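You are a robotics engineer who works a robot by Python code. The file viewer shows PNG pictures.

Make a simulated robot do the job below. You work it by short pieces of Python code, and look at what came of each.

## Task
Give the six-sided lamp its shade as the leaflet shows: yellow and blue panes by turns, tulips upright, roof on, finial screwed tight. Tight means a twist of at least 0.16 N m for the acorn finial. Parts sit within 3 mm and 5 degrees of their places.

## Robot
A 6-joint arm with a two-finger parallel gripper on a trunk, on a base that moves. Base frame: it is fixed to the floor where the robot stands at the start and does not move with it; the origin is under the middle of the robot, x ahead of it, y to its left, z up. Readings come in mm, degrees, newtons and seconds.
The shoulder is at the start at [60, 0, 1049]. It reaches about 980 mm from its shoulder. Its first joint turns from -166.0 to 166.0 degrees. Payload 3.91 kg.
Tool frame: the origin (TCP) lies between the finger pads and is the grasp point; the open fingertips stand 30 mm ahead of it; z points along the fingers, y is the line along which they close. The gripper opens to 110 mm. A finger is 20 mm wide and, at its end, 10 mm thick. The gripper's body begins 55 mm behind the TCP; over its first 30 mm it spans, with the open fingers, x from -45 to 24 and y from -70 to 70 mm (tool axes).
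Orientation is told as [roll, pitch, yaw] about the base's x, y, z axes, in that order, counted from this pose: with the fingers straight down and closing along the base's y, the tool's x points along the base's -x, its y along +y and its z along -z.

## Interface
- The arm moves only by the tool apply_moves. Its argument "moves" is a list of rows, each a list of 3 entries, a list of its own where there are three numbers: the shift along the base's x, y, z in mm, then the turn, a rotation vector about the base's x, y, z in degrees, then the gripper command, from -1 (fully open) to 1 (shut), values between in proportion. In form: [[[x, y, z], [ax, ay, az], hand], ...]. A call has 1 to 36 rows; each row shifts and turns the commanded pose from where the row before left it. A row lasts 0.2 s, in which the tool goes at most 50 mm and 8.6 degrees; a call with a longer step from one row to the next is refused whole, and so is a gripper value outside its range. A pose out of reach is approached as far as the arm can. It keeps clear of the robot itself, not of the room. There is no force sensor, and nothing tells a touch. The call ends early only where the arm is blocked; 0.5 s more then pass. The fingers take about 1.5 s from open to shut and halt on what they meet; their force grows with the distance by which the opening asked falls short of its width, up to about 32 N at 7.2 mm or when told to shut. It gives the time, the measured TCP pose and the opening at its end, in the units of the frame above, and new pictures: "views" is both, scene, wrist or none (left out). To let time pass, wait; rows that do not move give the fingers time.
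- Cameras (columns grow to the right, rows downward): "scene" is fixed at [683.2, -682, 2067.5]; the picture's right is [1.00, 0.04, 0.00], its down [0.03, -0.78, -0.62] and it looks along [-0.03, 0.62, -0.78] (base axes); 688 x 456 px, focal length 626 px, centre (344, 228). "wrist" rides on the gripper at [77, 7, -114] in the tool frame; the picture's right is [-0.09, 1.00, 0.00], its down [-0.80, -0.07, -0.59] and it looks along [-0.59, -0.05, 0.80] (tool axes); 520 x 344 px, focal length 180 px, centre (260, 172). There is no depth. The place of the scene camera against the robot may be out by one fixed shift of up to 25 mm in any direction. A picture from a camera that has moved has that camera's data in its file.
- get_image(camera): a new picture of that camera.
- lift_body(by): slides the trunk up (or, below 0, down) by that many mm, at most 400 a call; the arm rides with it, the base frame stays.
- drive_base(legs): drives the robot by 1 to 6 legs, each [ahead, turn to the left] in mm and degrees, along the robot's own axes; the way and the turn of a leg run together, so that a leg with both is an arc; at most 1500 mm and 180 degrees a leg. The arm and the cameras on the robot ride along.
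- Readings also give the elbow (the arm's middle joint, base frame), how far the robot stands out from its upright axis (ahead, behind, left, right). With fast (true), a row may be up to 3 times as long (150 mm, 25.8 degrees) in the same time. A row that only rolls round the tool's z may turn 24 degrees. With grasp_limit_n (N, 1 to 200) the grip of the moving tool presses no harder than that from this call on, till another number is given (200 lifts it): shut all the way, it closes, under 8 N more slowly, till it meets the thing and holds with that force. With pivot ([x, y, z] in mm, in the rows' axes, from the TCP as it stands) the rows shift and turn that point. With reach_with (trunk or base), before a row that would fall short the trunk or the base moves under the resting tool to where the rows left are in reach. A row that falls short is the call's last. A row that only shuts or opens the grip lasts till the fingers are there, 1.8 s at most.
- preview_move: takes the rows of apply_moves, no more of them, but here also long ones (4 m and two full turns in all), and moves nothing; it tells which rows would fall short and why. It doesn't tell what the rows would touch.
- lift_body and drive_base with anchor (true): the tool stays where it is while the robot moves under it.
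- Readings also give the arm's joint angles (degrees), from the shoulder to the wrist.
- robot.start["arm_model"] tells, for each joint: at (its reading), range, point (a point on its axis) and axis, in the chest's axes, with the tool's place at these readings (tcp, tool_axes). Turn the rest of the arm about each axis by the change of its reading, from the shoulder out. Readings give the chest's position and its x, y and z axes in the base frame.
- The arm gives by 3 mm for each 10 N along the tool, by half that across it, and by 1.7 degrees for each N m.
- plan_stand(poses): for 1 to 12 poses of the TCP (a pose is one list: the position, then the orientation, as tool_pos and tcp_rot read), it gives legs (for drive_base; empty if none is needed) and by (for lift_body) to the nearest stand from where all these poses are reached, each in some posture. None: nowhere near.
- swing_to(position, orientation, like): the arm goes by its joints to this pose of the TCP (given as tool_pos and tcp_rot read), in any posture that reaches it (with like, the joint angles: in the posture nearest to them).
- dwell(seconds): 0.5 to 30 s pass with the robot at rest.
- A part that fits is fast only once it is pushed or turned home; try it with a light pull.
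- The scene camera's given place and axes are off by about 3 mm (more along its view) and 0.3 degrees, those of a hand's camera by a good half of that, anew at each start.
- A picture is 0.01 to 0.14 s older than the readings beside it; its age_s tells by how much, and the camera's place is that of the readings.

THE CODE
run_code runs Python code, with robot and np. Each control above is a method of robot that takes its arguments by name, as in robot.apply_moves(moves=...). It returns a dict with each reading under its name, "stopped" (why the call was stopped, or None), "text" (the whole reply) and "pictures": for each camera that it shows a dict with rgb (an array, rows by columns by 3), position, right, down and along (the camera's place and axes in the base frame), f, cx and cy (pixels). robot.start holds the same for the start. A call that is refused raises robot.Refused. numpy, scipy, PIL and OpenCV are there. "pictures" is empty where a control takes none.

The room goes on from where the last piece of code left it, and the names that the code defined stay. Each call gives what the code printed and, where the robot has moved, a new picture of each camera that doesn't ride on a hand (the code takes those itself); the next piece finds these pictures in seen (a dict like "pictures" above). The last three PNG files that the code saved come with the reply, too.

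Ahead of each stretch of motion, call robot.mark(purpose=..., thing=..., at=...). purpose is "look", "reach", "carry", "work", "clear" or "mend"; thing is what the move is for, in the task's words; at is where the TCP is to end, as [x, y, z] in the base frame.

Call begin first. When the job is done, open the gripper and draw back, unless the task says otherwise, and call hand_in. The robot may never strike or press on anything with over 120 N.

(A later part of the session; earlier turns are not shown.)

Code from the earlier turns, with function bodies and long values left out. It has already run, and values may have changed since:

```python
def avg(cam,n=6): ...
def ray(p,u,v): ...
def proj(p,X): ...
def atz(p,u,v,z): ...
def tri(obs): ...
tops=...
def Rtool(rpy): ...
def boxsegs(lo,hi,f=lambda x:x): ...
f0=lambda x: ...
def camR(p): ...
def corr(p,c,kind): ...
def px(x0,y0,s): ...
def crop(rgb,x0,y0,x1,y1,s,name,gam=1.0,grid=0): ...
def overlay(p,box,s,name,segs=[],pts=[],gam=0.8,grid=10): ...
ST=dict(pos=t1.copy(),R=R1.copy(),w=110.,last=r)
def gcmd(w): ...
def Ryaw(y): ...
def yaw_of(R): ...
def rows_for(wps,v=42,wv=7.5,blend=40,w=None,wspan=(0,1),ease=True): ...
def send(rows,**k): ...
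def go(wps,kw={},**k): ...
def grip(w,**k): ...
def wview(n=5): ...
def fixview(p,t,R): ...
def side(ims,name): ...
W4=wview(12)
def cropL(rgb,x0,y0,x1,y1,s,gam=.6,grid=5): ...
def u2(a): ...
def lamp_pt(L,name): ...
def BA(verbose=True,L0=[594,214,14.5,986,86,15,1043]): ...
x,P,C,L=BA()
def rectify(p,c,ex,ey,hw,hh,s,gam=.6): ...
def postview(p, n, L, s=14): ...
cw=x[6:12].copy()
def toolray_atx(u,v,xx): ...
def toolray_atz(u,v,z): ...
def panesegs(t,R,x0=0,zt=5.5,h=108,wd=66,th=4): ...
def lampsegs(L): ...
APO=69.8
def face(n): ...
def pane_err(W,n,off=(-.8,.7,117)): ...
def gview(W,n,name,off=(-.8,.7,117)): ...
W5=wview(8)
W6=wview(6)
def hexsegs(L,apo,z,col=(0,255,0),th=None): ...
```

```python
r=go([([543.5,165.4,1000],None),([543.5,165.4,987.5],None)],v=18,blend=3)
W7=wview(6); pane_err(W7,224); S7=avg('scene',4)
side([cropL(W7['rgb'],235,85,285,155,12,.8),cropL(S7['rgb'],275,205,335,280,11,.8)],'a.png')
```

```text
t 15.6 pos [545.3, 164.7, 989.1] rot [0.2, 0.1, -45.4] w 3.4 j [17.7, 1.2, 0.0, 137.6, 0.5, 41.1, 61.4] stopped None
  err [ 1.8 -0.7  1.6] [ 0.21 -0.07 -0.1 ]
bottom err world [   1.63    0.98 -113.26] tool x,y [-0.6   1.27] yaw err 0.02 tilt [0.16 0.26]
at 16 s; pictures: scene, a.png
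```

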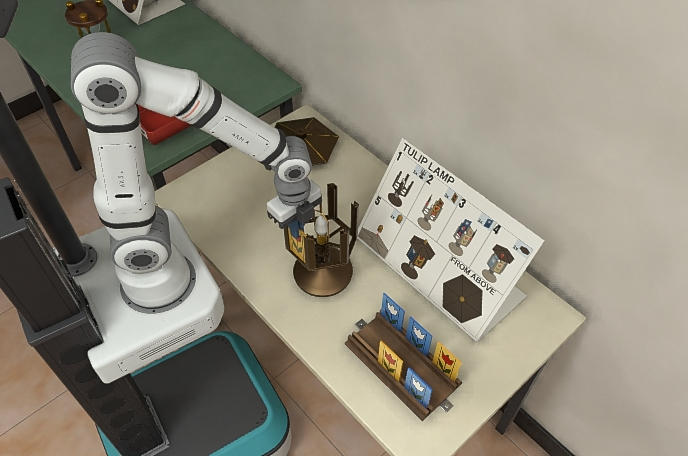

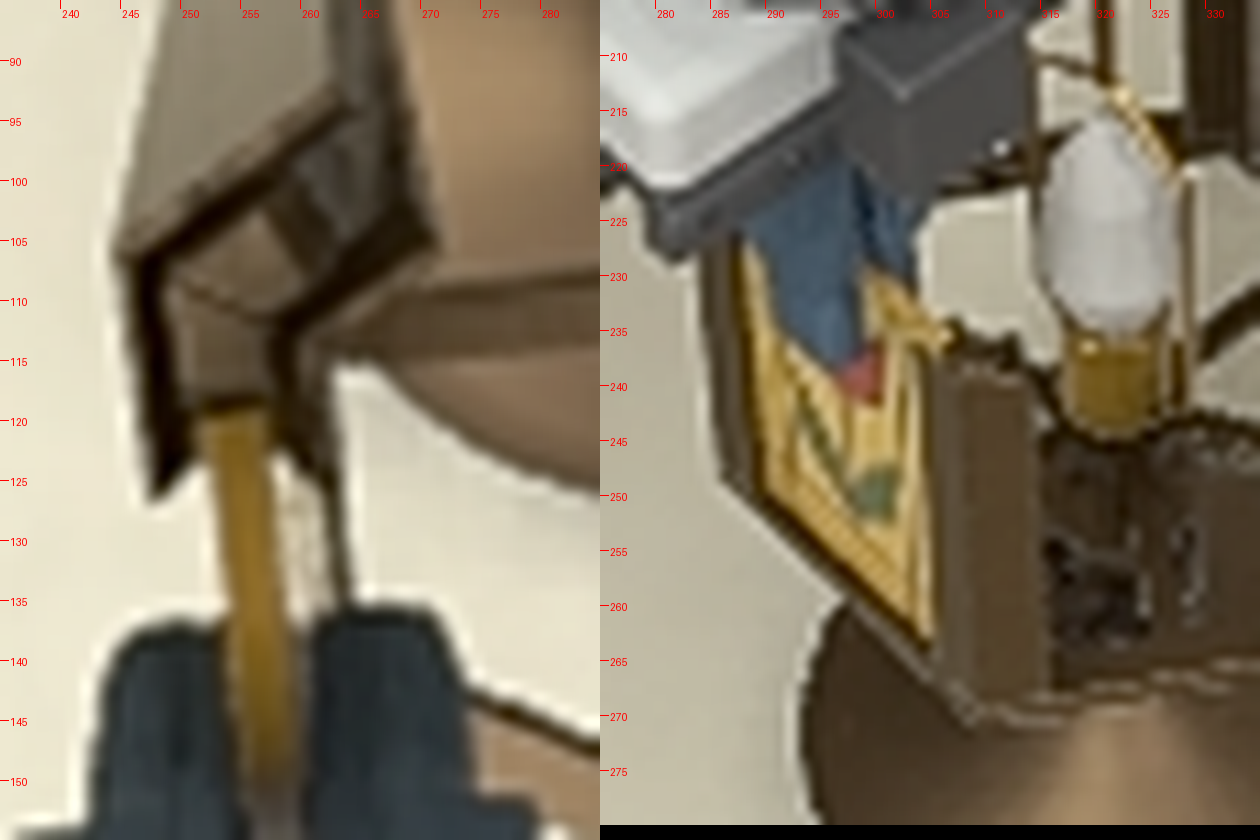

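```python
robot.mark(purpose='work',thing='yellow pane',at=[543.5,165.4,985])
r=go([([543.3,165.3,984.5],None)],v=8)
W8=wview(6); pane_err(W8,224)
side([cropL(W7['rgb'],235,85,285,155,12,.8),cropL(W8['rgb'],235,85,285,155,12,.8)],'a.png')
```

```text
t 15.9 pos [545.4, 164.7, 989.1] rot [0.2, 0.1, -45.4] w 3.4 j [17.6, 1.2, 0.0, 137.5, 0.3, 41.1, 61.6] stopped None
  err [ 2.1 -0.6  4.6] [ 0.21 -0.07 -0.1 ]
bottom err world [   1.77    0.93 -113.29] tool x,y [-0.69  1.38] yaw err 0.02 tilt [0.15 0.23]
at 16 s; pictures: scene, a.png
```

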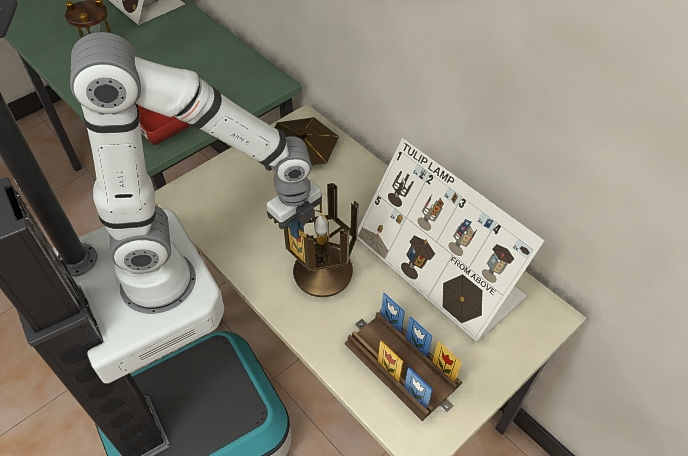

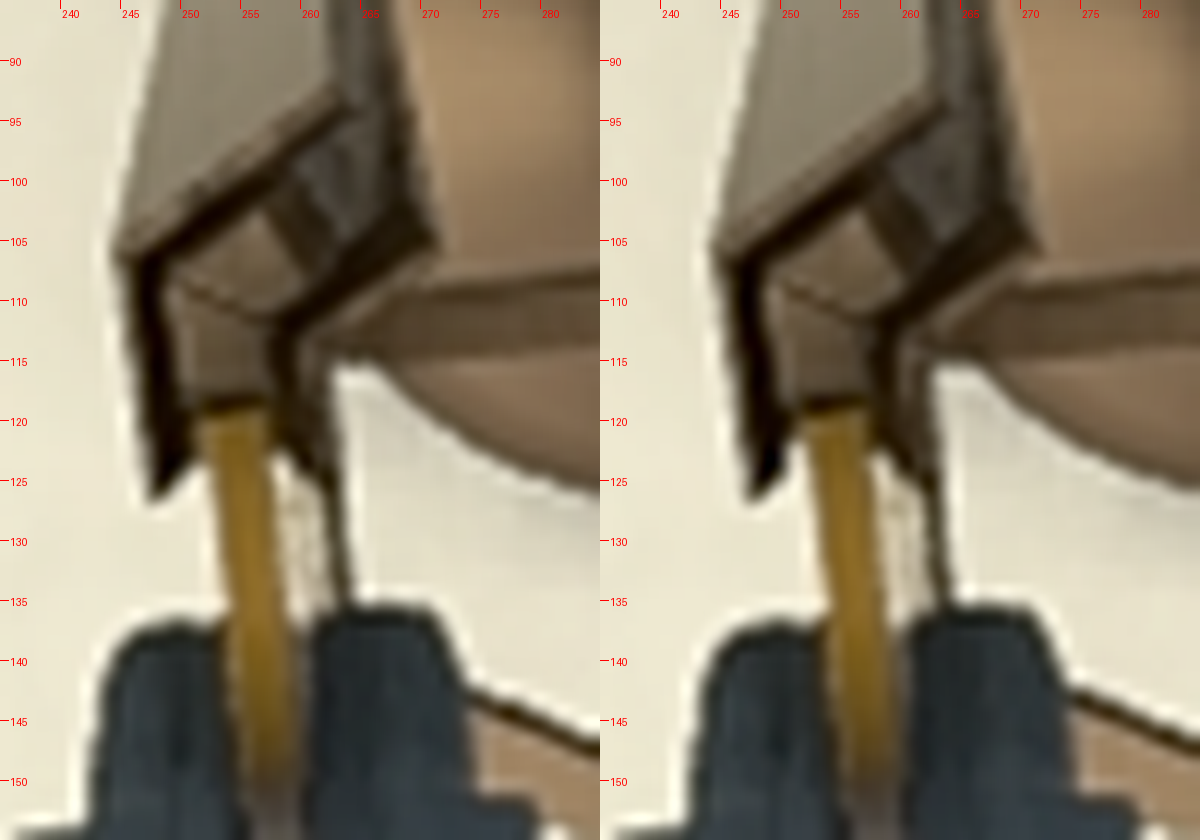

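```python
PANE={n:(P[n+'l']+P[n+'r'])/2 for n in tops}; print(PANE)
def release_and_reach(name,thing,via=None,yaw=-45.6):
    p=ST['pos'].copy(); tgt=np.r_[PANE[name][:2],860.0]
    robot.mark(purpose='clear',thing=thing[0],at=[p[0],p[1],1050])
    ST['w']=22; ST['pos']=p+[0,0,2]; send([[[0,0,2],[0,0,0],gcmd(22)],[[0,0,0],[0,0,0],gcmd(22)]])
    robot.mark(purpose='reach',thing=thing[1],at=tgt.tolist())
    wps=[([p[0],p[1],1065],None)]+(via or [])+[([tgt[0]-15,tgt[1]+15,1065],yaw),([tgt[0],tgt[1],930],None),(tgt,None)]
    return wps
wps=release_and_reach('Y2',('yellow pane','yellow pane'))
r=go(wps,blend=45)
W9=wview(); S9=avg('scene',4)
side([overlay(corr(W9,cw,'w'),(220,60,300,200),6,None,[],[P['Y2l'],P['Y2r']],gam=.8),cropL(S9['rgb'],275,180,365,280,8,.8)],'a.png')
```

```text
{'Y1': array([701.62,   0.07, 855.5 ]), 'Y2': array([759.04, -58.72, 856.81]), 'B3': array([ 817.71, -117.9 ,  855.95]), 'B1': array([765.77,  63.71, 854.53]), 'B2': array([823.47,   4.44, 855.53]), 'Y3': array([882.21, -55.37, 854.94])}
t 16.7 pos [544.6, 164.3, 986.4] rot [0.1, 0.1, -45.4] w 22.3 j [17.7, 1.4, 0.0, 137.9, 0.3, 40.6, 61.5] stopped None
t 20.3 pos [759.8, -60.9, 856.9] rot [-0.1, 0.1, -45.9] w 22.3 j [48.5, 39.4, 0.0, 103.2, 0.0, 37.5, 31.5] stopped None
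  err [ 0.76 -2.18 -3.1 ] [ 0.    0.14 -0.3 ]
at 20 s; pictures: scene, a.png
```

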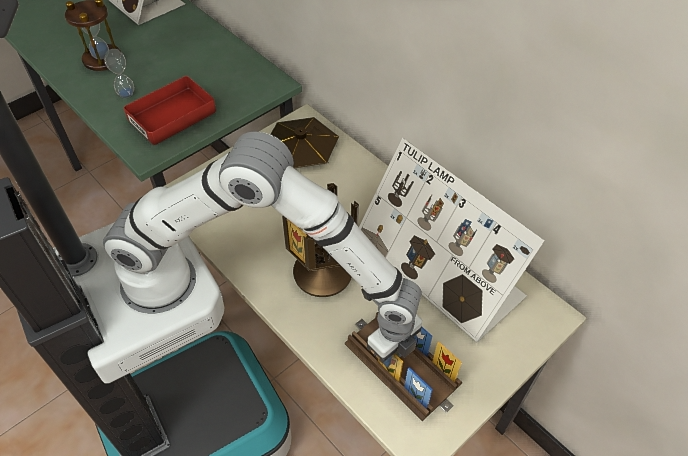

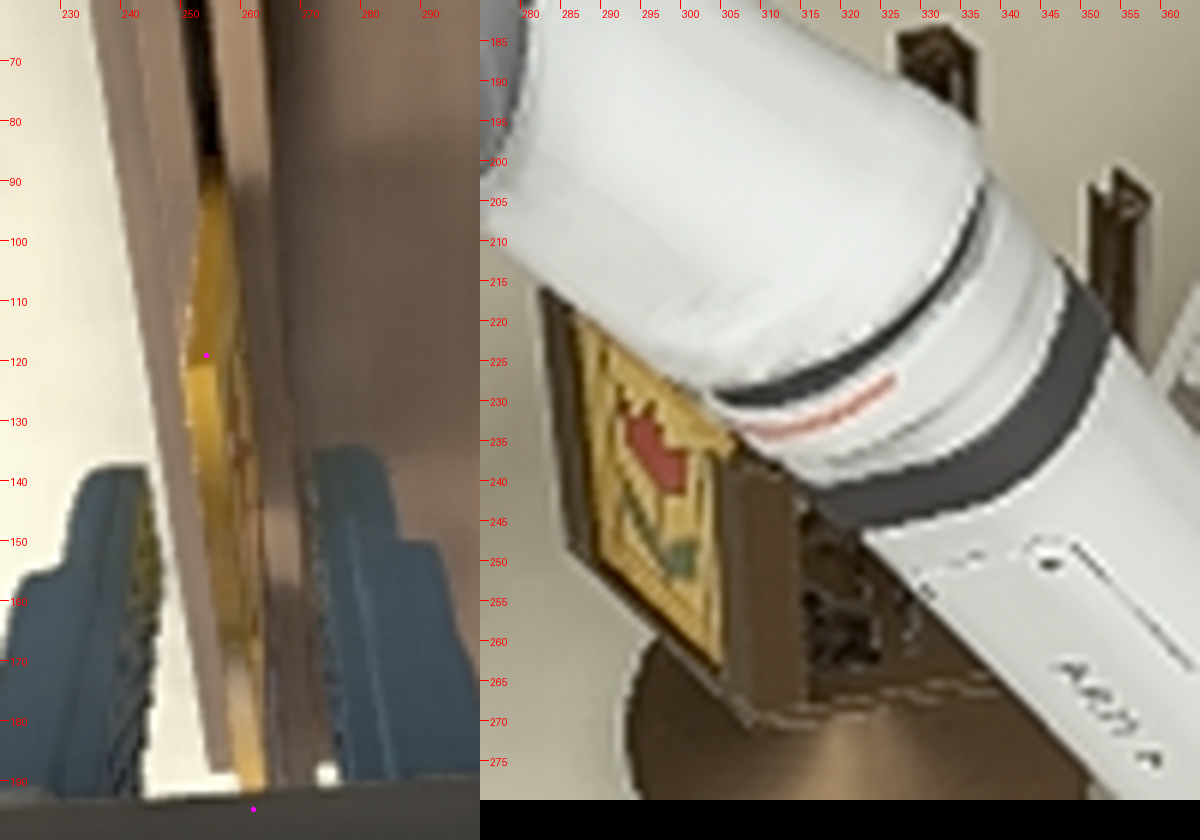

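```python
def close_on_pane(d=(0,0,0)):
    d=np.array(d,float); ST['pos']=ST['pos']+d; ST['w']=0
    rows=([[d.tolist(),[0,0,0],gcmd(14)]] if np.any(d) else [])+[[[0,0,0],[0,0,0],1.0]]
    return send(rows,grasp_limit_n=20)
r=close_on_pane([-.3,.3,4])
Wg=wview()
print(toolray_atz(255.4,119.5,Wg['t'][2]-855.7))
c,a_=face(344); print(c,a_)
cropL(Wg['rgb'],240,75,275,135,14,.8).save('a.png')
```

```text
t 21.4 pos [759.9, -60.1, 862.8] rot [-0.1, 0.1, -45.9] w 3.0 j [48.4, 38.8, 0.0, 103.1, -0.1, 38.1, 31.5] stopped None
[32.    0.73  6.86]
[661.72 195.21 985.05] 344.5741906677286
at 21 s; pictures: scene, a.png
```

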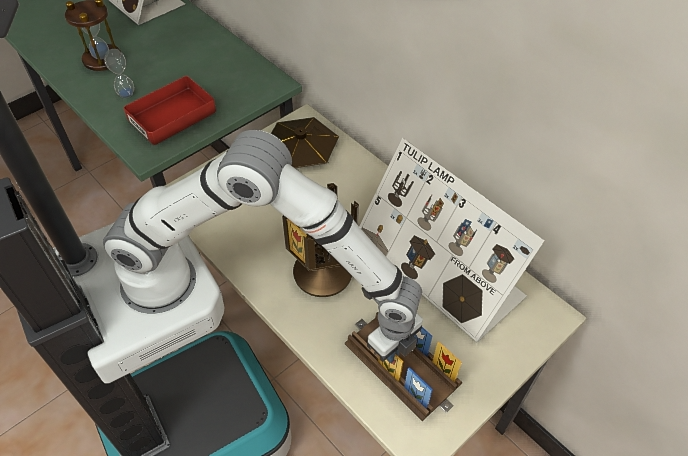

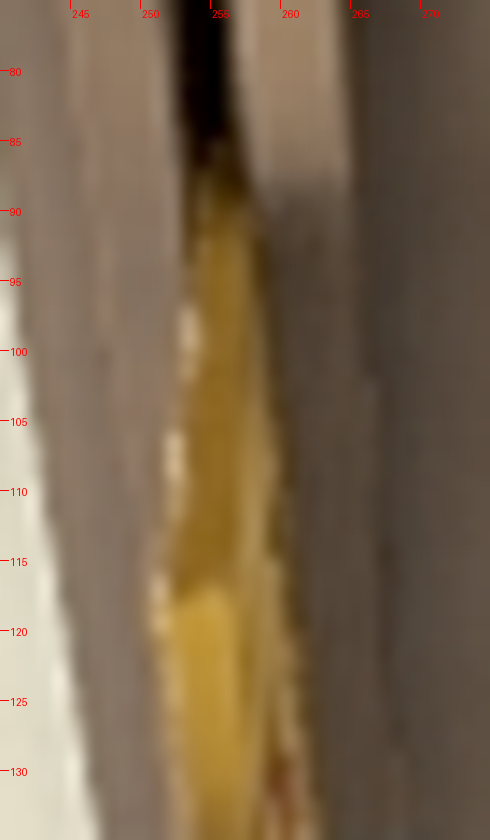

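```python
def carry(n,yaw,off,thing,via=None,gap=7):
    c,a=face(n); R=Ryaw(yaw); tcp=c-R@np.array(off)+[0,0,gap]; p=ST['pos']
    robot.mark(purpose='carry',thing=thing,at=[tcp[0],tcp[1],tcp[2]-gap-113.3])
    d=tcp-p; d[2]=0; d/=np.linalg.norm(d)
    wps=[([p[0],p[1],1000],None)]+(via or [([p[0]+25*d[0],p[1]+25*d[1],1135],yaw_of(ST['R'])+.3*((yaw-yaw_of(ST['R']))))])+[([tcp[0],tcp[1],1135],yaw),(tcp,None)]
    rows,*_=rows_for(wps,blend=50); print(len(rows),robot.preview_move(moves=rows[:36])['text'])
    return go(wps,blend=50)
off=(.4,.7,118.4)
r=carry(344,74.6,off,'yellow pane')
Wh=wview(8); pane_err(Wh,344,off); gview(Wh,344,'a.png',off)
overlay(corr(Wh,cw,'w'),(140,10,310,170),7,'b.png',lampsegs(L),gam=.7)
```

```text
21 every row is in reach
t 26.0 pos [662.7, 193.9, 1108.0] rot [0.2, 0.0, 74.3] w 3.1 j [18.4, 7.7, 0.0, 107.9, 0.2, 64.6, -58.8] stopped None
  err [ 0.19 -1.51 -2.45] [ 0.05  0.19 -0.3 ]
bottom err world [-0.52 -2.58  4.78] tool x,y [ 2.62 -0.18] yaw err -0.23 tilt [-0.18  0.11]
at 26 s; pictures: scene, a.png, b.png
```

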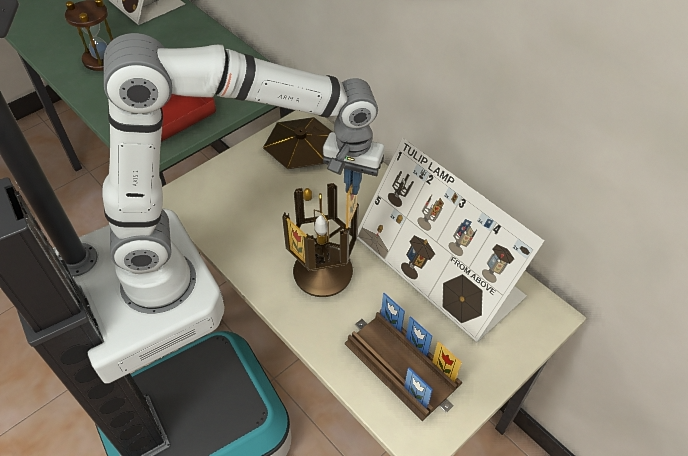

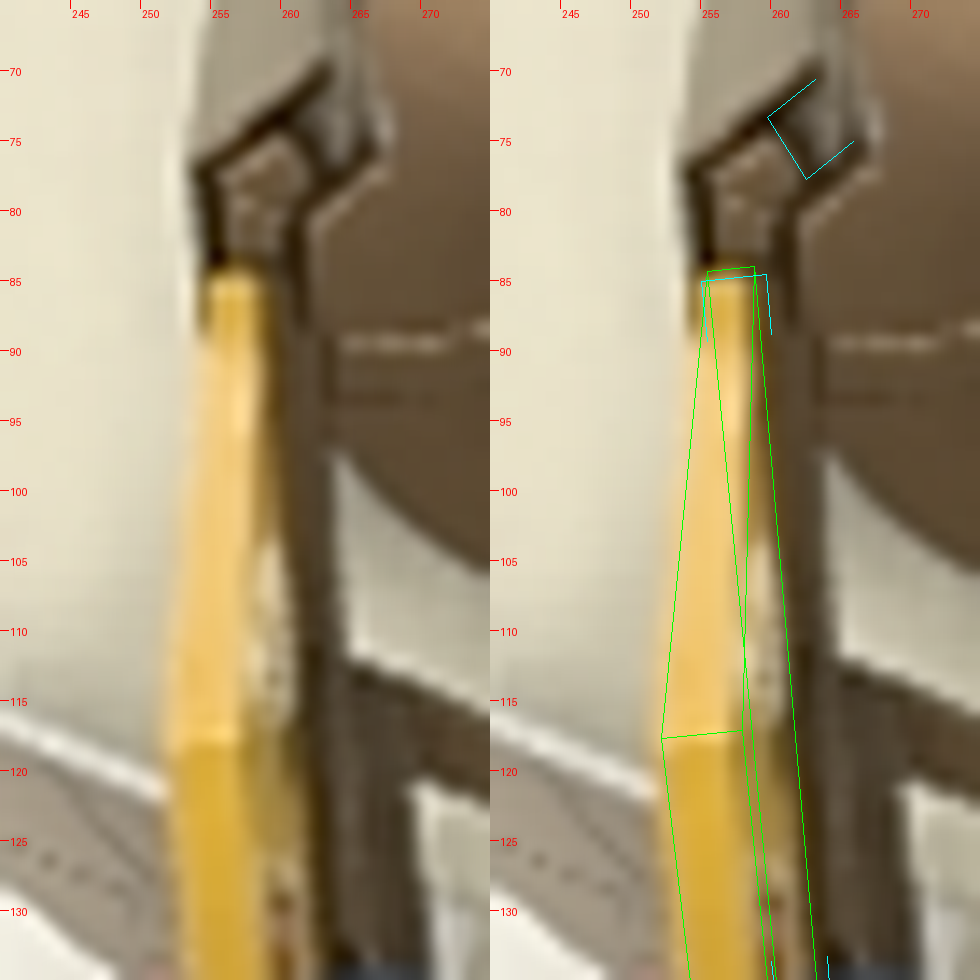

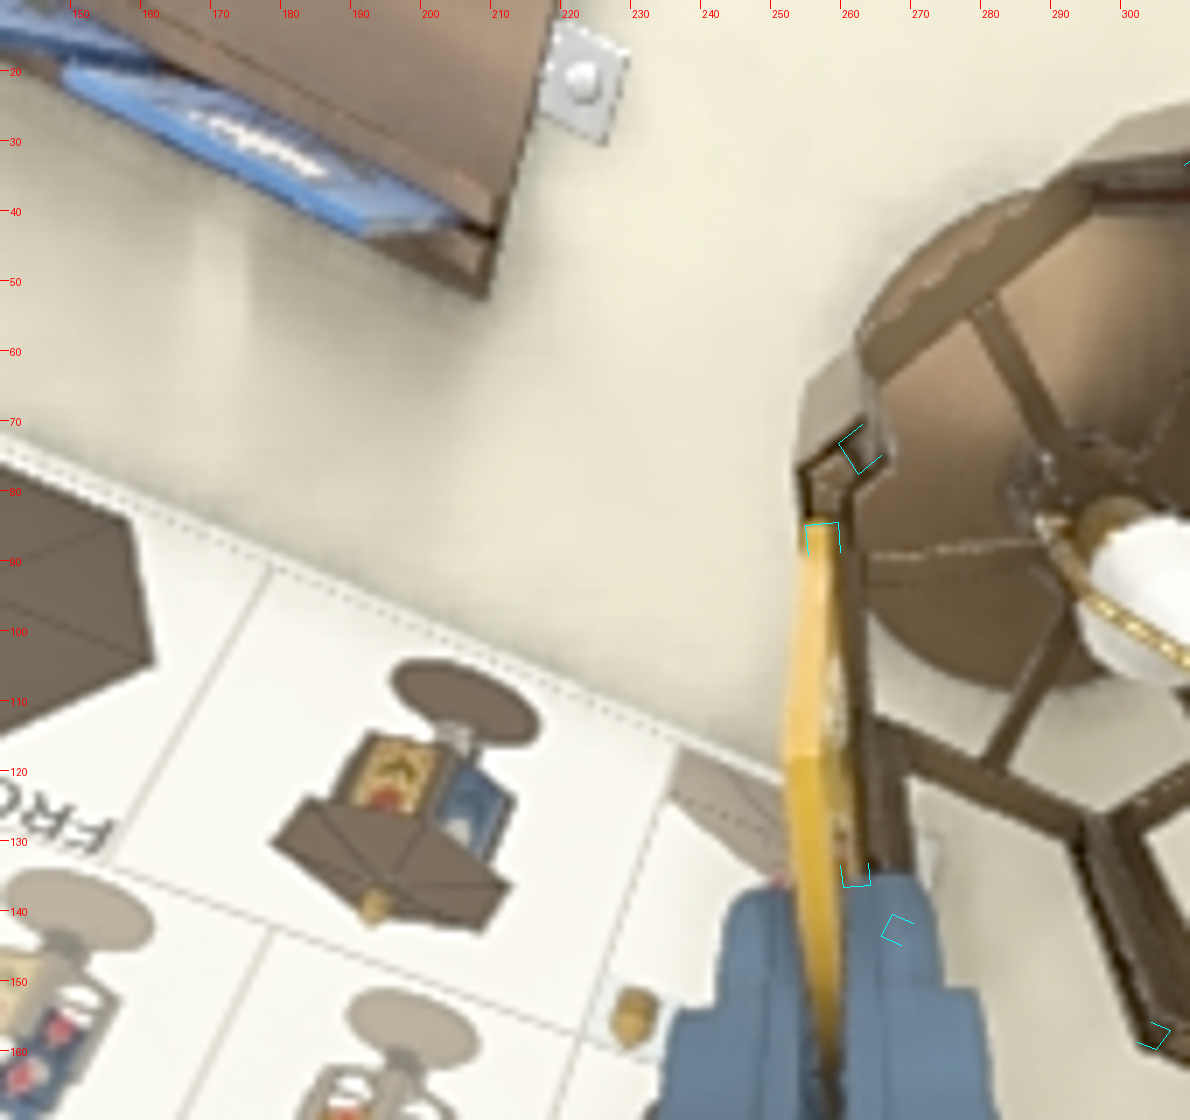

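```python
def align(W,post,pane,zb,side_=1,hw=33.0):
    """post: pixel of near post's outer top corner; pane: pixel of middle of the pane's near lower edge; side_=1 if the lamp's inside is at tool +y"""
    Wc=corr(W,cw,'w'); Q=atz(Wc,*post,L[3]); R=W['R']
    B=W['t']+R@toolray_atz(*pane,zb)
    Ry=Ryaw(yaw_of(R)); want=Q+Ry@np.array([hw-43.0,4.7*side_,0]); d=want-B
    print('pane edge in tool',toolray_atz(*pane,zb),'shift world',d,'tool',Ry.T@d); return d
align(W5,(252.6,76.4),(257.0,86),117)
d=align(Wh,(253.8,76.5),(256.7,84.5),118.4)
print(proj(corr(W5,cw,'w'),lamp_pt(L,'A')),proj(corr(Wh,cw,'w'),lamp_pt(L,'E')))
overlay(corr(Wh,cw,'w'),(240,10,400,180),7,'b.png',lampsegs(L),[lamp_pt(L,n) for n in ['A','B','C','D','E','F','rod']],gam=.7)
```

```text
pane edge in tool [ 31.77   0.28 117.  ] shift world [ 0.34  0.47 -2.77] tool [0.1  0.58 2.77]
pane edge in tool [ 33.15   0.05 118.4 ] shift world [-1.42  2.49 -4.75] tool [-2.02  2.04  4.75]
[252.52  76.19] [252.67  76.97]
at 26 s; pictures: b.png
```

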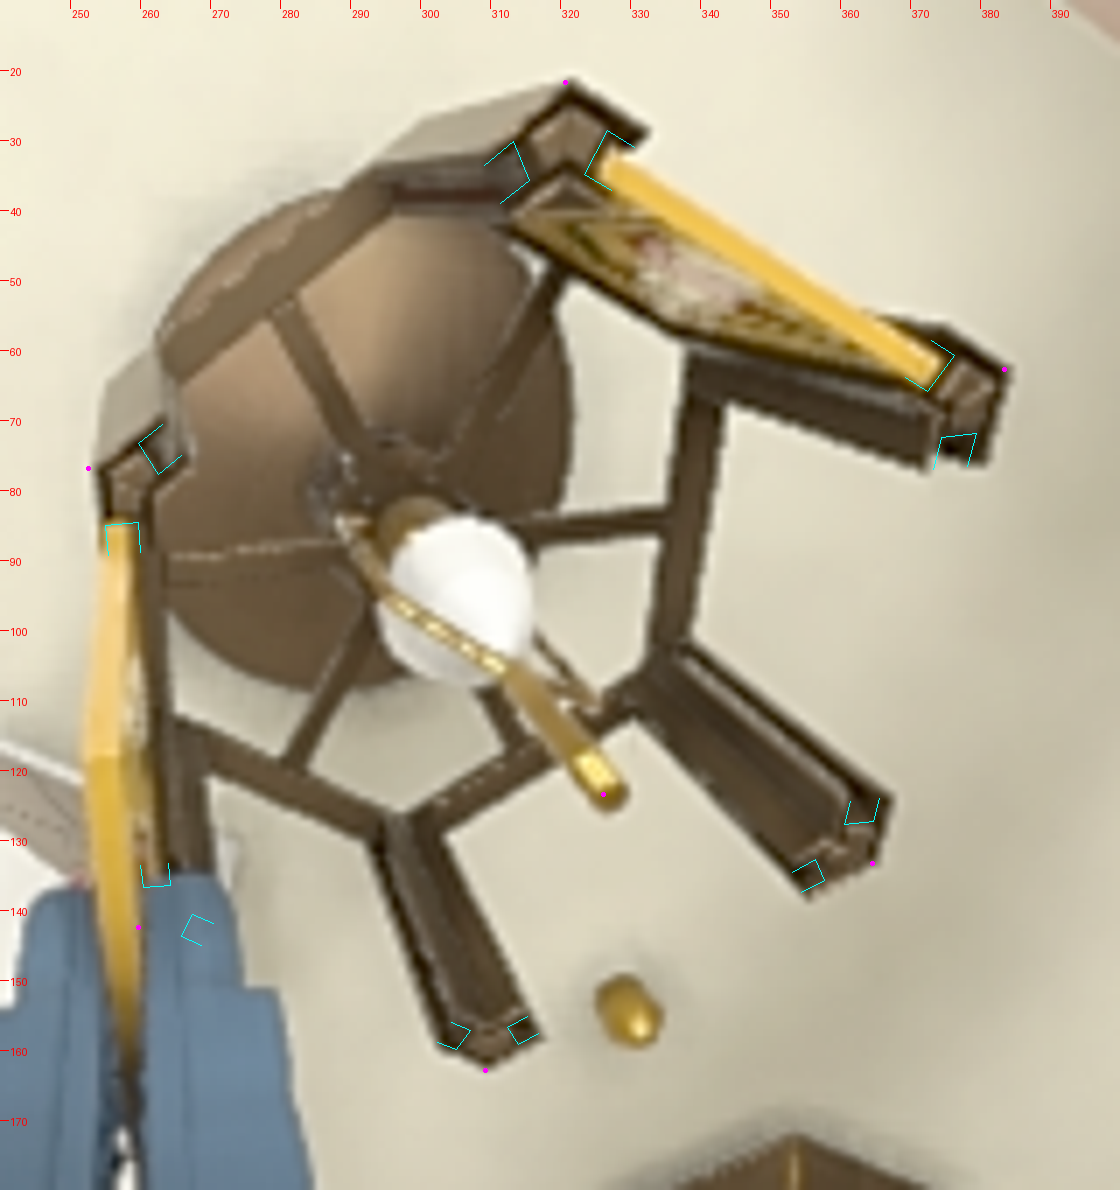

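```python
r=go([(ST['pos']+[-1.2,2.2,-2.5],74.8)],v=8)
Wh=wview(8); pane_err(Wh,344,off); gview(Wh,344,'a.png',off)
```

```text
t 26.6 pos [662.0, 195.4, 1107.5] rot [0.2, -0.1, 74.9] w 3.1 j [18.1, 7.7, 0.0, 108.2, 0.2, 64.3, -59.1] stopped None
  err [ 0.69 -2.21 -0.45] [0.15 0.17 0.1 ]
bottom err world [-1.51 -0.85  3.68] tool x,y [1.2  1.26] yaw err 0.34 tilt [-0.16  0.18]
at 27 s; pictures: scene, a.png
```

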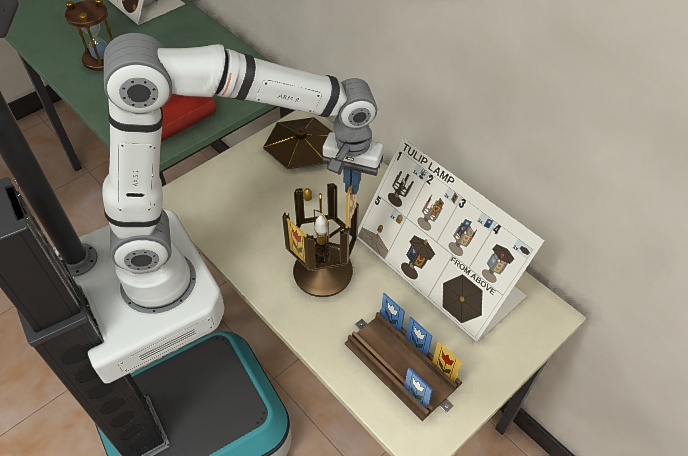

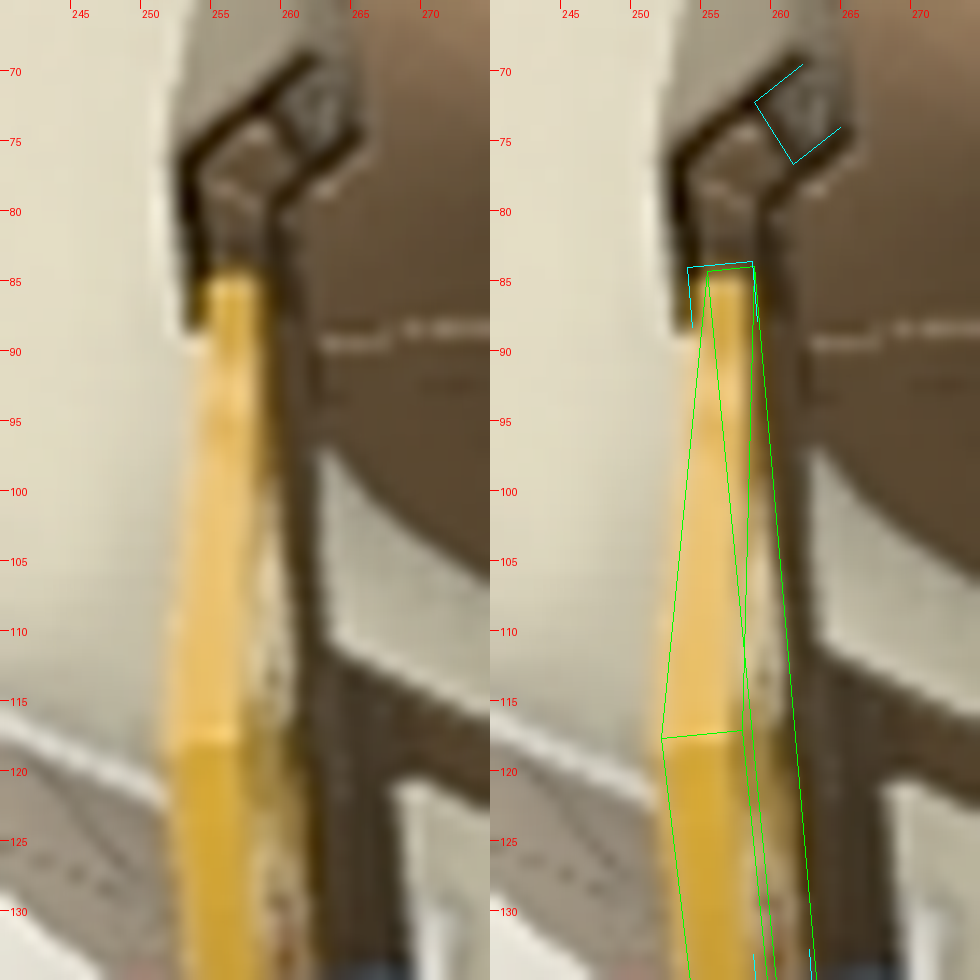

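```python
def topedge(W):
    g=W['rgb'][108:128,253:257].astype(float).mean(1); d=np.linalg.norm(np.diff(g,axis=0),axis=1); return 109+int(d.argmax())
def insert(d,off,thing,W):
    zb=(W['t']+W['R']@np.array(off))[2]; e0=ST['last']['tool_pos'][2]-ST['pos'][2]
    p=ST['pos']+[d[0],d[1],0]; gap=zb-L[3]
    r=go([(p-[0,0,1],None),(p-[0,0,gap+7],None)],v=6,blend=.5)
    e1=r['tool_pos'][2]-ST['pos'][2]; W2_=wview(3)
    print('z err before/after',e0,e1,'top edge',topedge(W),topedge(W2_))
    if e1-e0>2.8 and e1>2.5 or abs(topedge(W)-topedge(W2_))>1:
        print('RESISTS'); return W2_,False
    zb=(W2_['t']+W2_['R']@np.array(off))[2]; drop=zb-871.7
    p=ST['pos']
    r=go([(p-[0,0,drop-10],None),(p-[0,0,drop+3.5],None)],v=18,blend=3)
    W3_=wview(5); print('pane bottom z',(W3_['t']+W3_['R']@np.array(off))[2])
    return W3_,True
Ws,ok=insert([.2,.8],off,'yellow pane',Wh); Sx=avg('scene',4)
side([cropL(Ws['rgb'],235,85,285,155,12,.8),cropL(Sx['rgb'],310,190,370,275,10,.8)],'a.png')
```

```text
t 27.8 pos [661.8, 197.6, 1096.9] rot [0.1, -0.1, 74.8] w 3.1 j [17.9, 8.3, 0.0, 109.0, 0.2, 62.8, -58.8] stopped None
  err [ 0.29 -0.81 -0.37] [0.12 0.07 0.  ]
z err before/after -0.44776684818998547 -0.36648976557216884 top edge 118 118
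t 29.6 pos [662.3, 197.5, 991.0] rot [0.2, 0.0, 74.8] w 3.1 j [17.9, 16.3, 0.0, 117.2, 0.2, 46.7, -58.7] stopped None
  err [ 0.79 -0.91  3.99] [0.05 0.19 0.  ]
pane bottom z 871.2944079563119
at 30 s; pictures: scene, a.png
```

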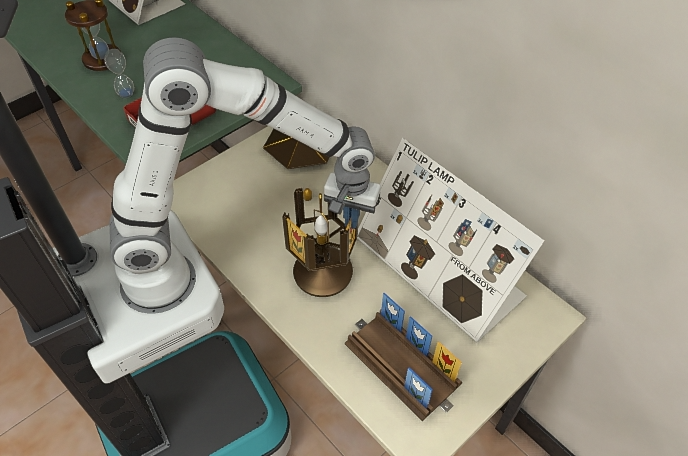

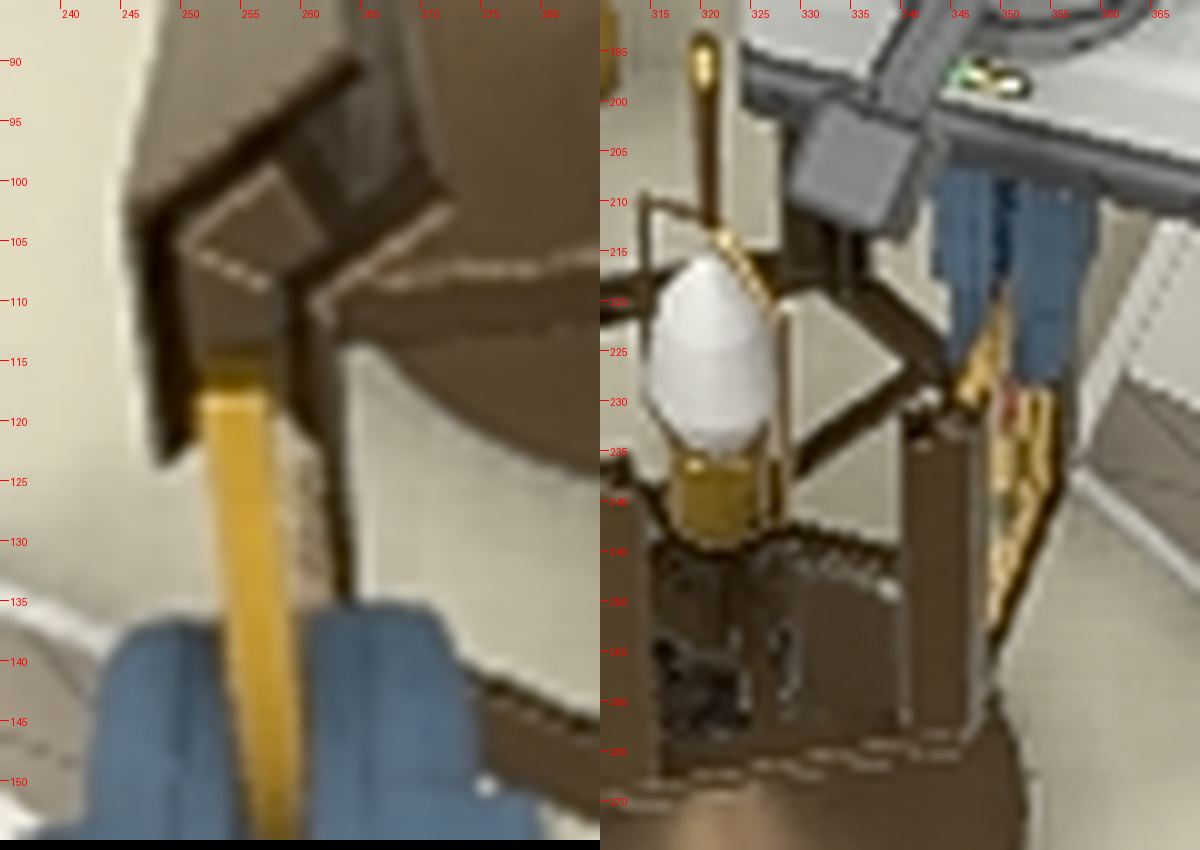

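```python
wps=release_and_reach('Y3',('yellow pane','yellow pane'),yaw=-45.3)
wps[-1]=(wps[-1][0]+[-.4,1,2],None); wps[-2]=(np.array(wps[-2][0])+[-.4,1,0],None)
r=go(wps,blend=45)
W9=wview(); print(W9['t'])
overlay(corr(W9,cw,'w'),(110,20,310,200),6,'a.png',[],[P[n+e] for n in tops for e in 'lr'],gam=.8)
```

```text
t 30.5 pos [664.1, 197.3, 987.9] rot [0.2, 0.0, 74.8] w 22.2 j [17.9, 16.4, 0.0, 117.2, 0.2, 46.6, -58.7] stopped None
t 35.7 pos [882.5, -54.0, 860.9] rot [0.1, 0.2, -45.4] w 22.2 j [45.4, 52.3, 0.0, 75.5, 0.3, 52.3, 33.9] stopped None
  err [ 0.69  0.37 -1.1 ] [ 0.21  0.07 -0.1 ]
[881.57 -52.74 860.3 ]
at 36 s; pictures: scene, a.png
```

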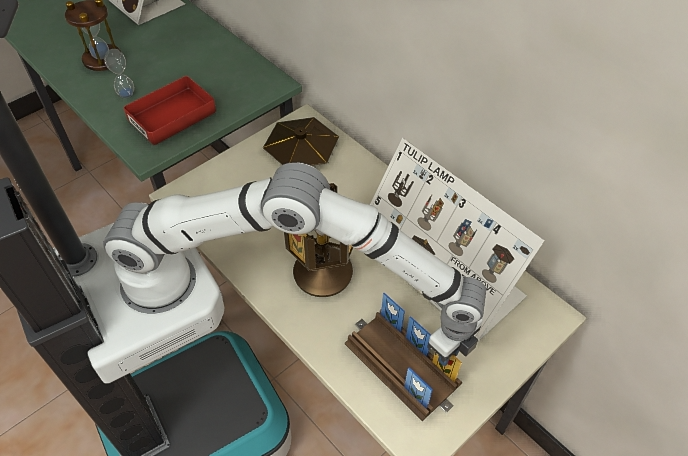

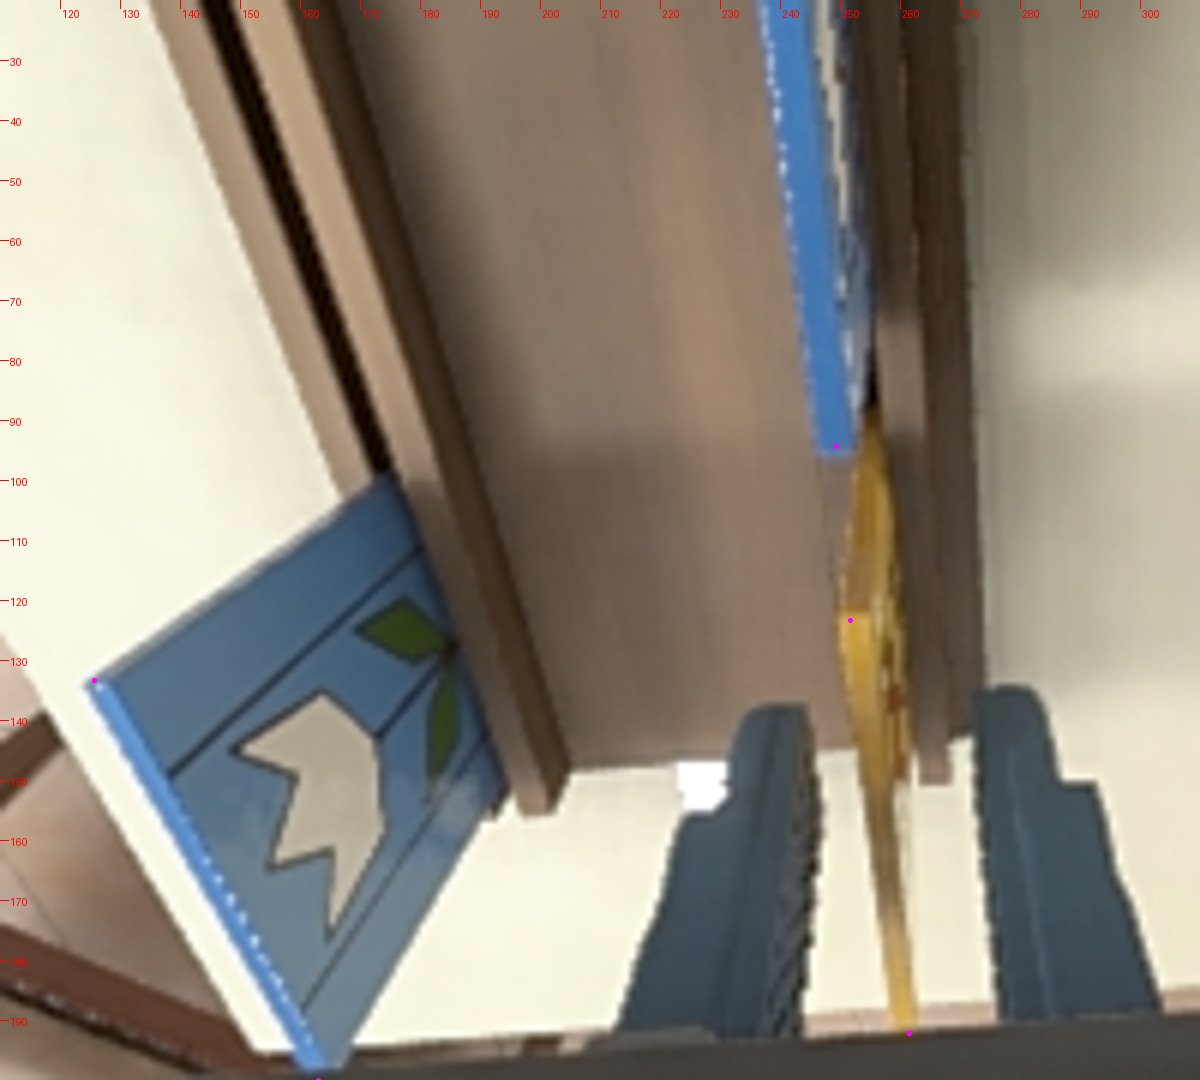

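```python
print(toolray_atz(252.5,122,W9['t'][2]-855.5))
r=close_on_pane([1,-1,.5])
Wg=wview()
def pane_off(Wg):
    g=Wg['rgb'][110:128,253:257].astype(float).mean(1); d=np.linalg.norm(np.diff(g,axis=0),axis=1); k=int(d.argmax())
    w=d[max(k-1,0):k+2]; v=111+(np.arange(max(k-1,0),max(k-1,0)+len(w))@w)/w.sum()
    zt=Wg['t'][2]-855.7; X=toolray_atz(255.2,v,zt); print('top edge v',v,X)
    return (X[0]-33.2,.5,zt+111.5)
off=pane_off(Wg); print(off)
cropL(Wg['rgb'],240,75,275,135,14,.8).save('a.png')
```

```text
[31.2  -1.29  4.8 ]
t 36.8 pos [882.1, -55.1, 862.0] rot [0.0, 0.3, -45.4] w 3.9 j [45.5, 52.5, 0.0, 74.9, 0.2, 52.8, 33.9] stopped None
top edge v 118.89476013204464 [32.82  0.7   5.78]
(np.float64(-0.3801848668693353), 0.5, np.float64(117.27550870908931))
at 37 s; pictures: scene, a.png
```

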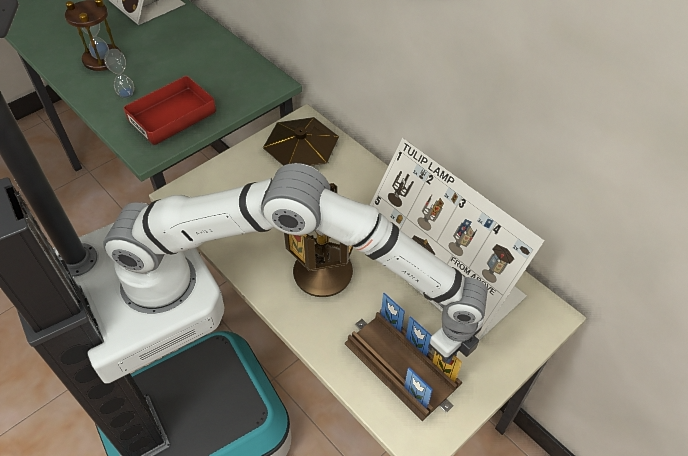

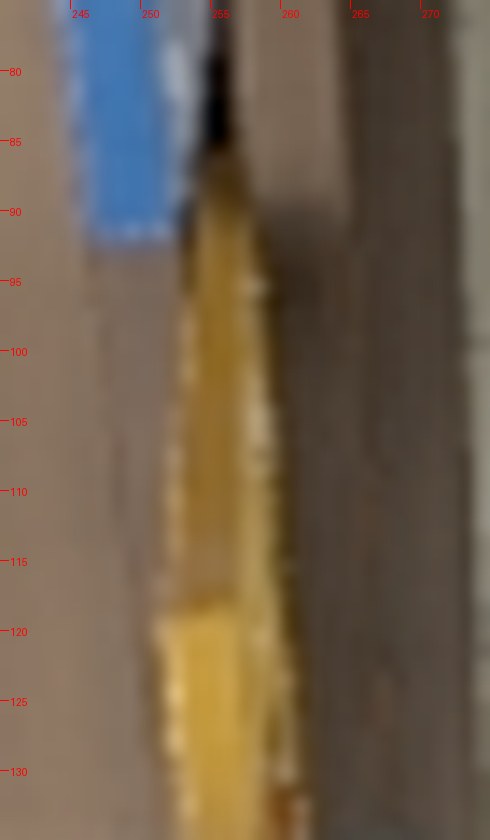

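```python
def carry(n,yaw,off,thing,via=None,gap=6,ztop=1135,bias=(-.3,1,1)):
    c,a=face(n); R=Ryaw(yaw); tcp=c-R@np.array(off)+[0,0,gap]+bias; p=ST['pos']; y0=yaw_of(ST['R'])
    robot.mark(purpose='carry',thing=thing,at=[tcp[0],tcp[1],tcp[2]-gap-113.3])
    d=tcp-p; d[2]=0; d/=np.linalg.norm(d)
    wps=[([p[0],p[1],1000],None),([p[0]+25*d[0],p[1]+25*d[1],min(ztop,1150)],y0+.25*(yaw-y0))]+(via or [])+[([tcp[0],tcp[1],ztop],yaw),(tcp,None)]
    rows,*_=rows_for(wps,blend=50); pv=robot.preview_move(moves=rows[:36])['text']; print(len(rows),pv)
    assert 'every row is in reach' in pv
    return go(wps,blend=50)
r=carry(104,14.6,off,'yellow pane',via=[([665,255,1178],8)],ztop=1170)
Wh=wview(8); pane_err(Wh,104,off); gview(Wh,104,'a.png',off)
overlay(corr(Wh,cw,'w'),(130,10,290,190),6,'b.png',lampsegs(L),[lamp_pt(L,n) for n in ['A','B','C','D','E','F','rod']],gam=.7)
print([ (n,proj(corr(Wh,cw,'w'),lamp_pt(L,n))) for n in 'BC'])
```

```text
20 every row is in reach
t 41.3 pos [578.7, 280.6, 1107.0] rot [0.0, 0.1, 14.3] w 3.9 j [2.7, 1.9, 0.0, 114.9, 0.0, 63.3, 17.1] stopped None
  err [ 2.37 -1.15 -2.32] [-0.02  0.1  -0.3 ]
bottom err world [1.11 0.9  4.98] tool x,y [-1.29  0.6 ] yaw err -0.25 tilt [-0.08 -0.01]
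[('B', array([259.54,  73.3 ])), ('C', array([265.36, 140.44]))]
at 41 s; pictures: scene, a.png, b.png
```

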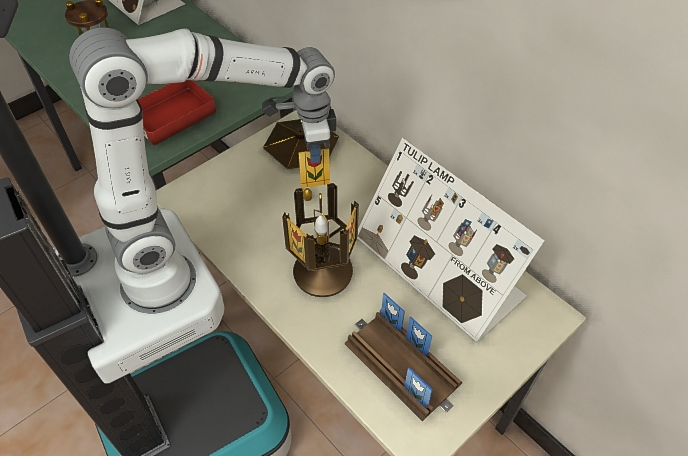

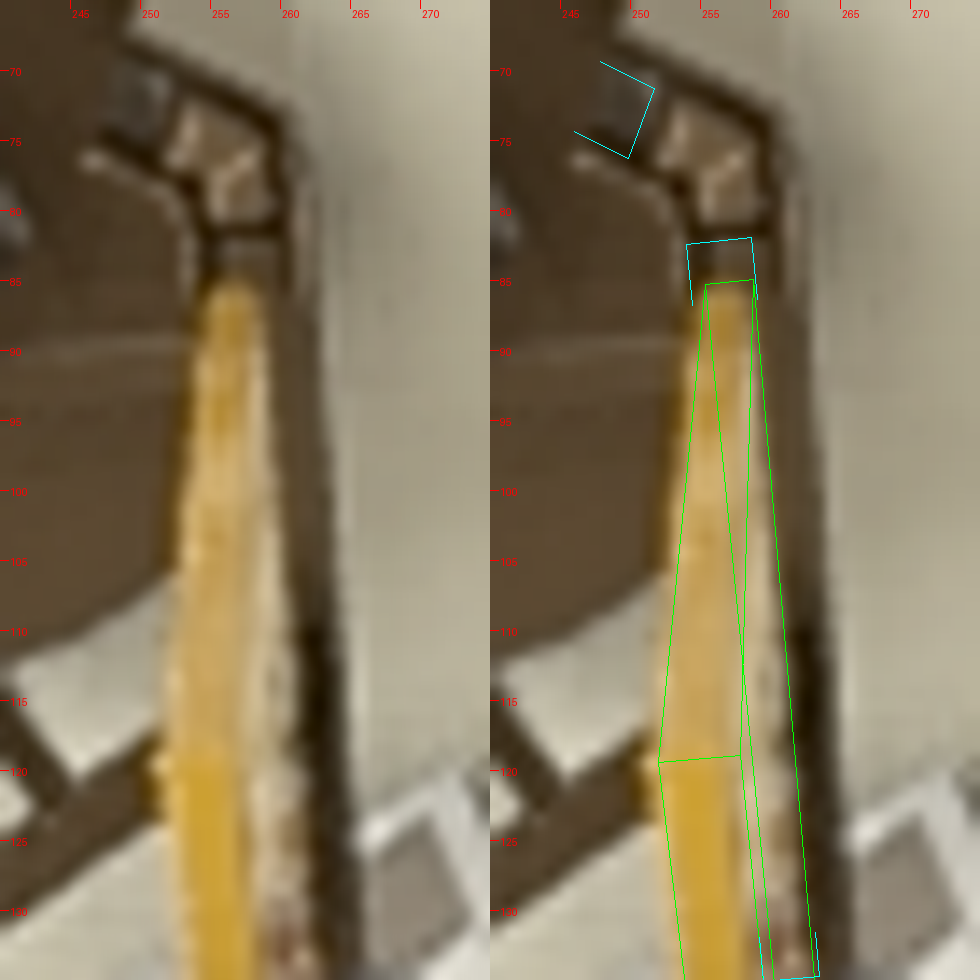

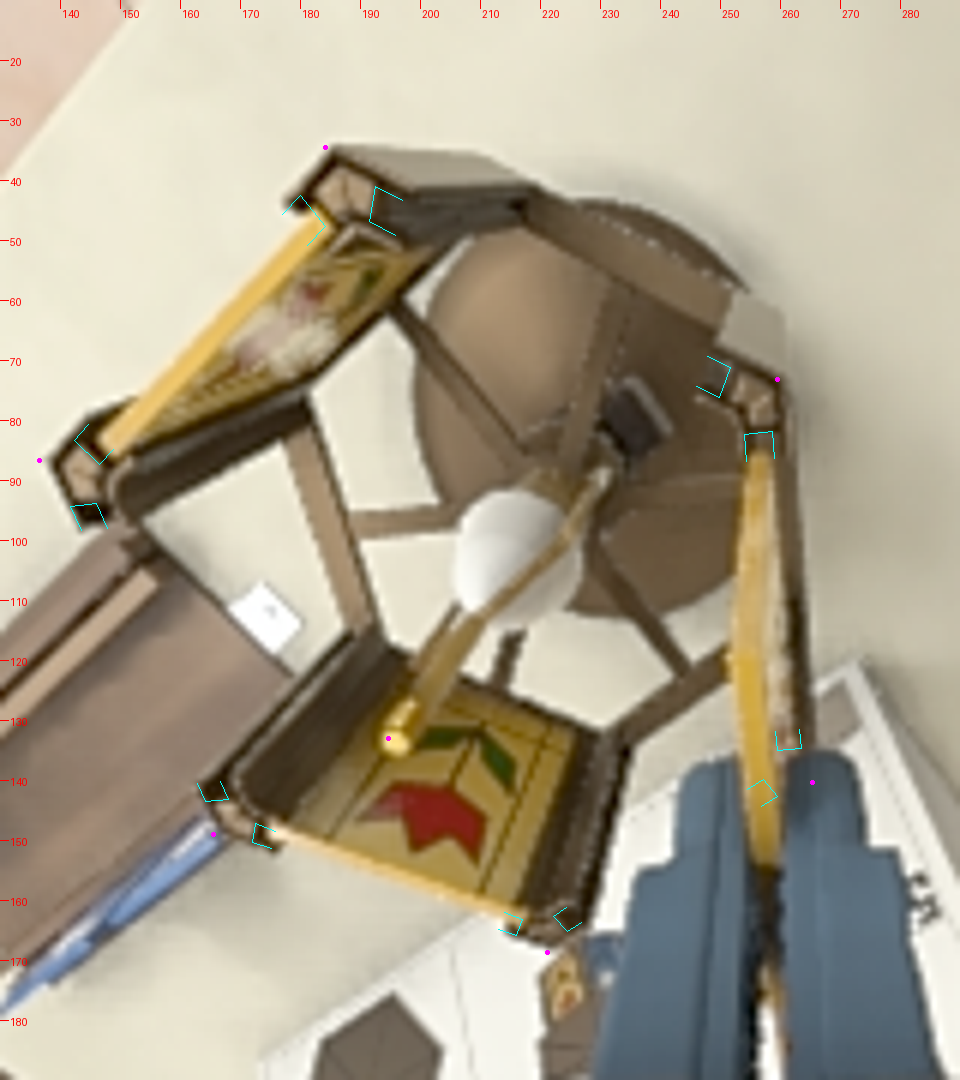

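```python
d=align(Wh,(260.6,72.8),(256.6,85.4),off[2],-1)
Ry=Ryaw(14.6); d=Ry@np.array([1.5,1.0,0])
r=go([(ST['pos']+[d[0],d[1],-2.5],14.8)],v=8)
Wh=wview(8); pane_err(Wh,104,off); Sx=avg('scene',5)
side([cropL(Wh['rgb'],240,65,275,135,14,.7),cropL(Sx['rgb'],290,145,345,205,14,.7)],'a.png')
```

```text
pane edge in tool [ 32.4   -0.13 117.28] shift world [-2.16  0.59 -5.02] tool [1.94 1.11 5.02]
t 41.9 pos [578.8, 281.2, 1106.9] rot [0.1, 0.2, 14.7] w 3.9 j [2.5, 1.9, 0.0, 115.1, 0.0, 63.1, 16.8] stopped None
  err [ 4.17 -1.14  0.08] [ 0.05  0.22 -0.1 ]
bottom err world [0.59 0.97 4.14] tool x,y [-0.81  0.79] yaw err 0.18 tilt [-0.13 -0.04]
at 42 s; pictures: scene, a.png
```

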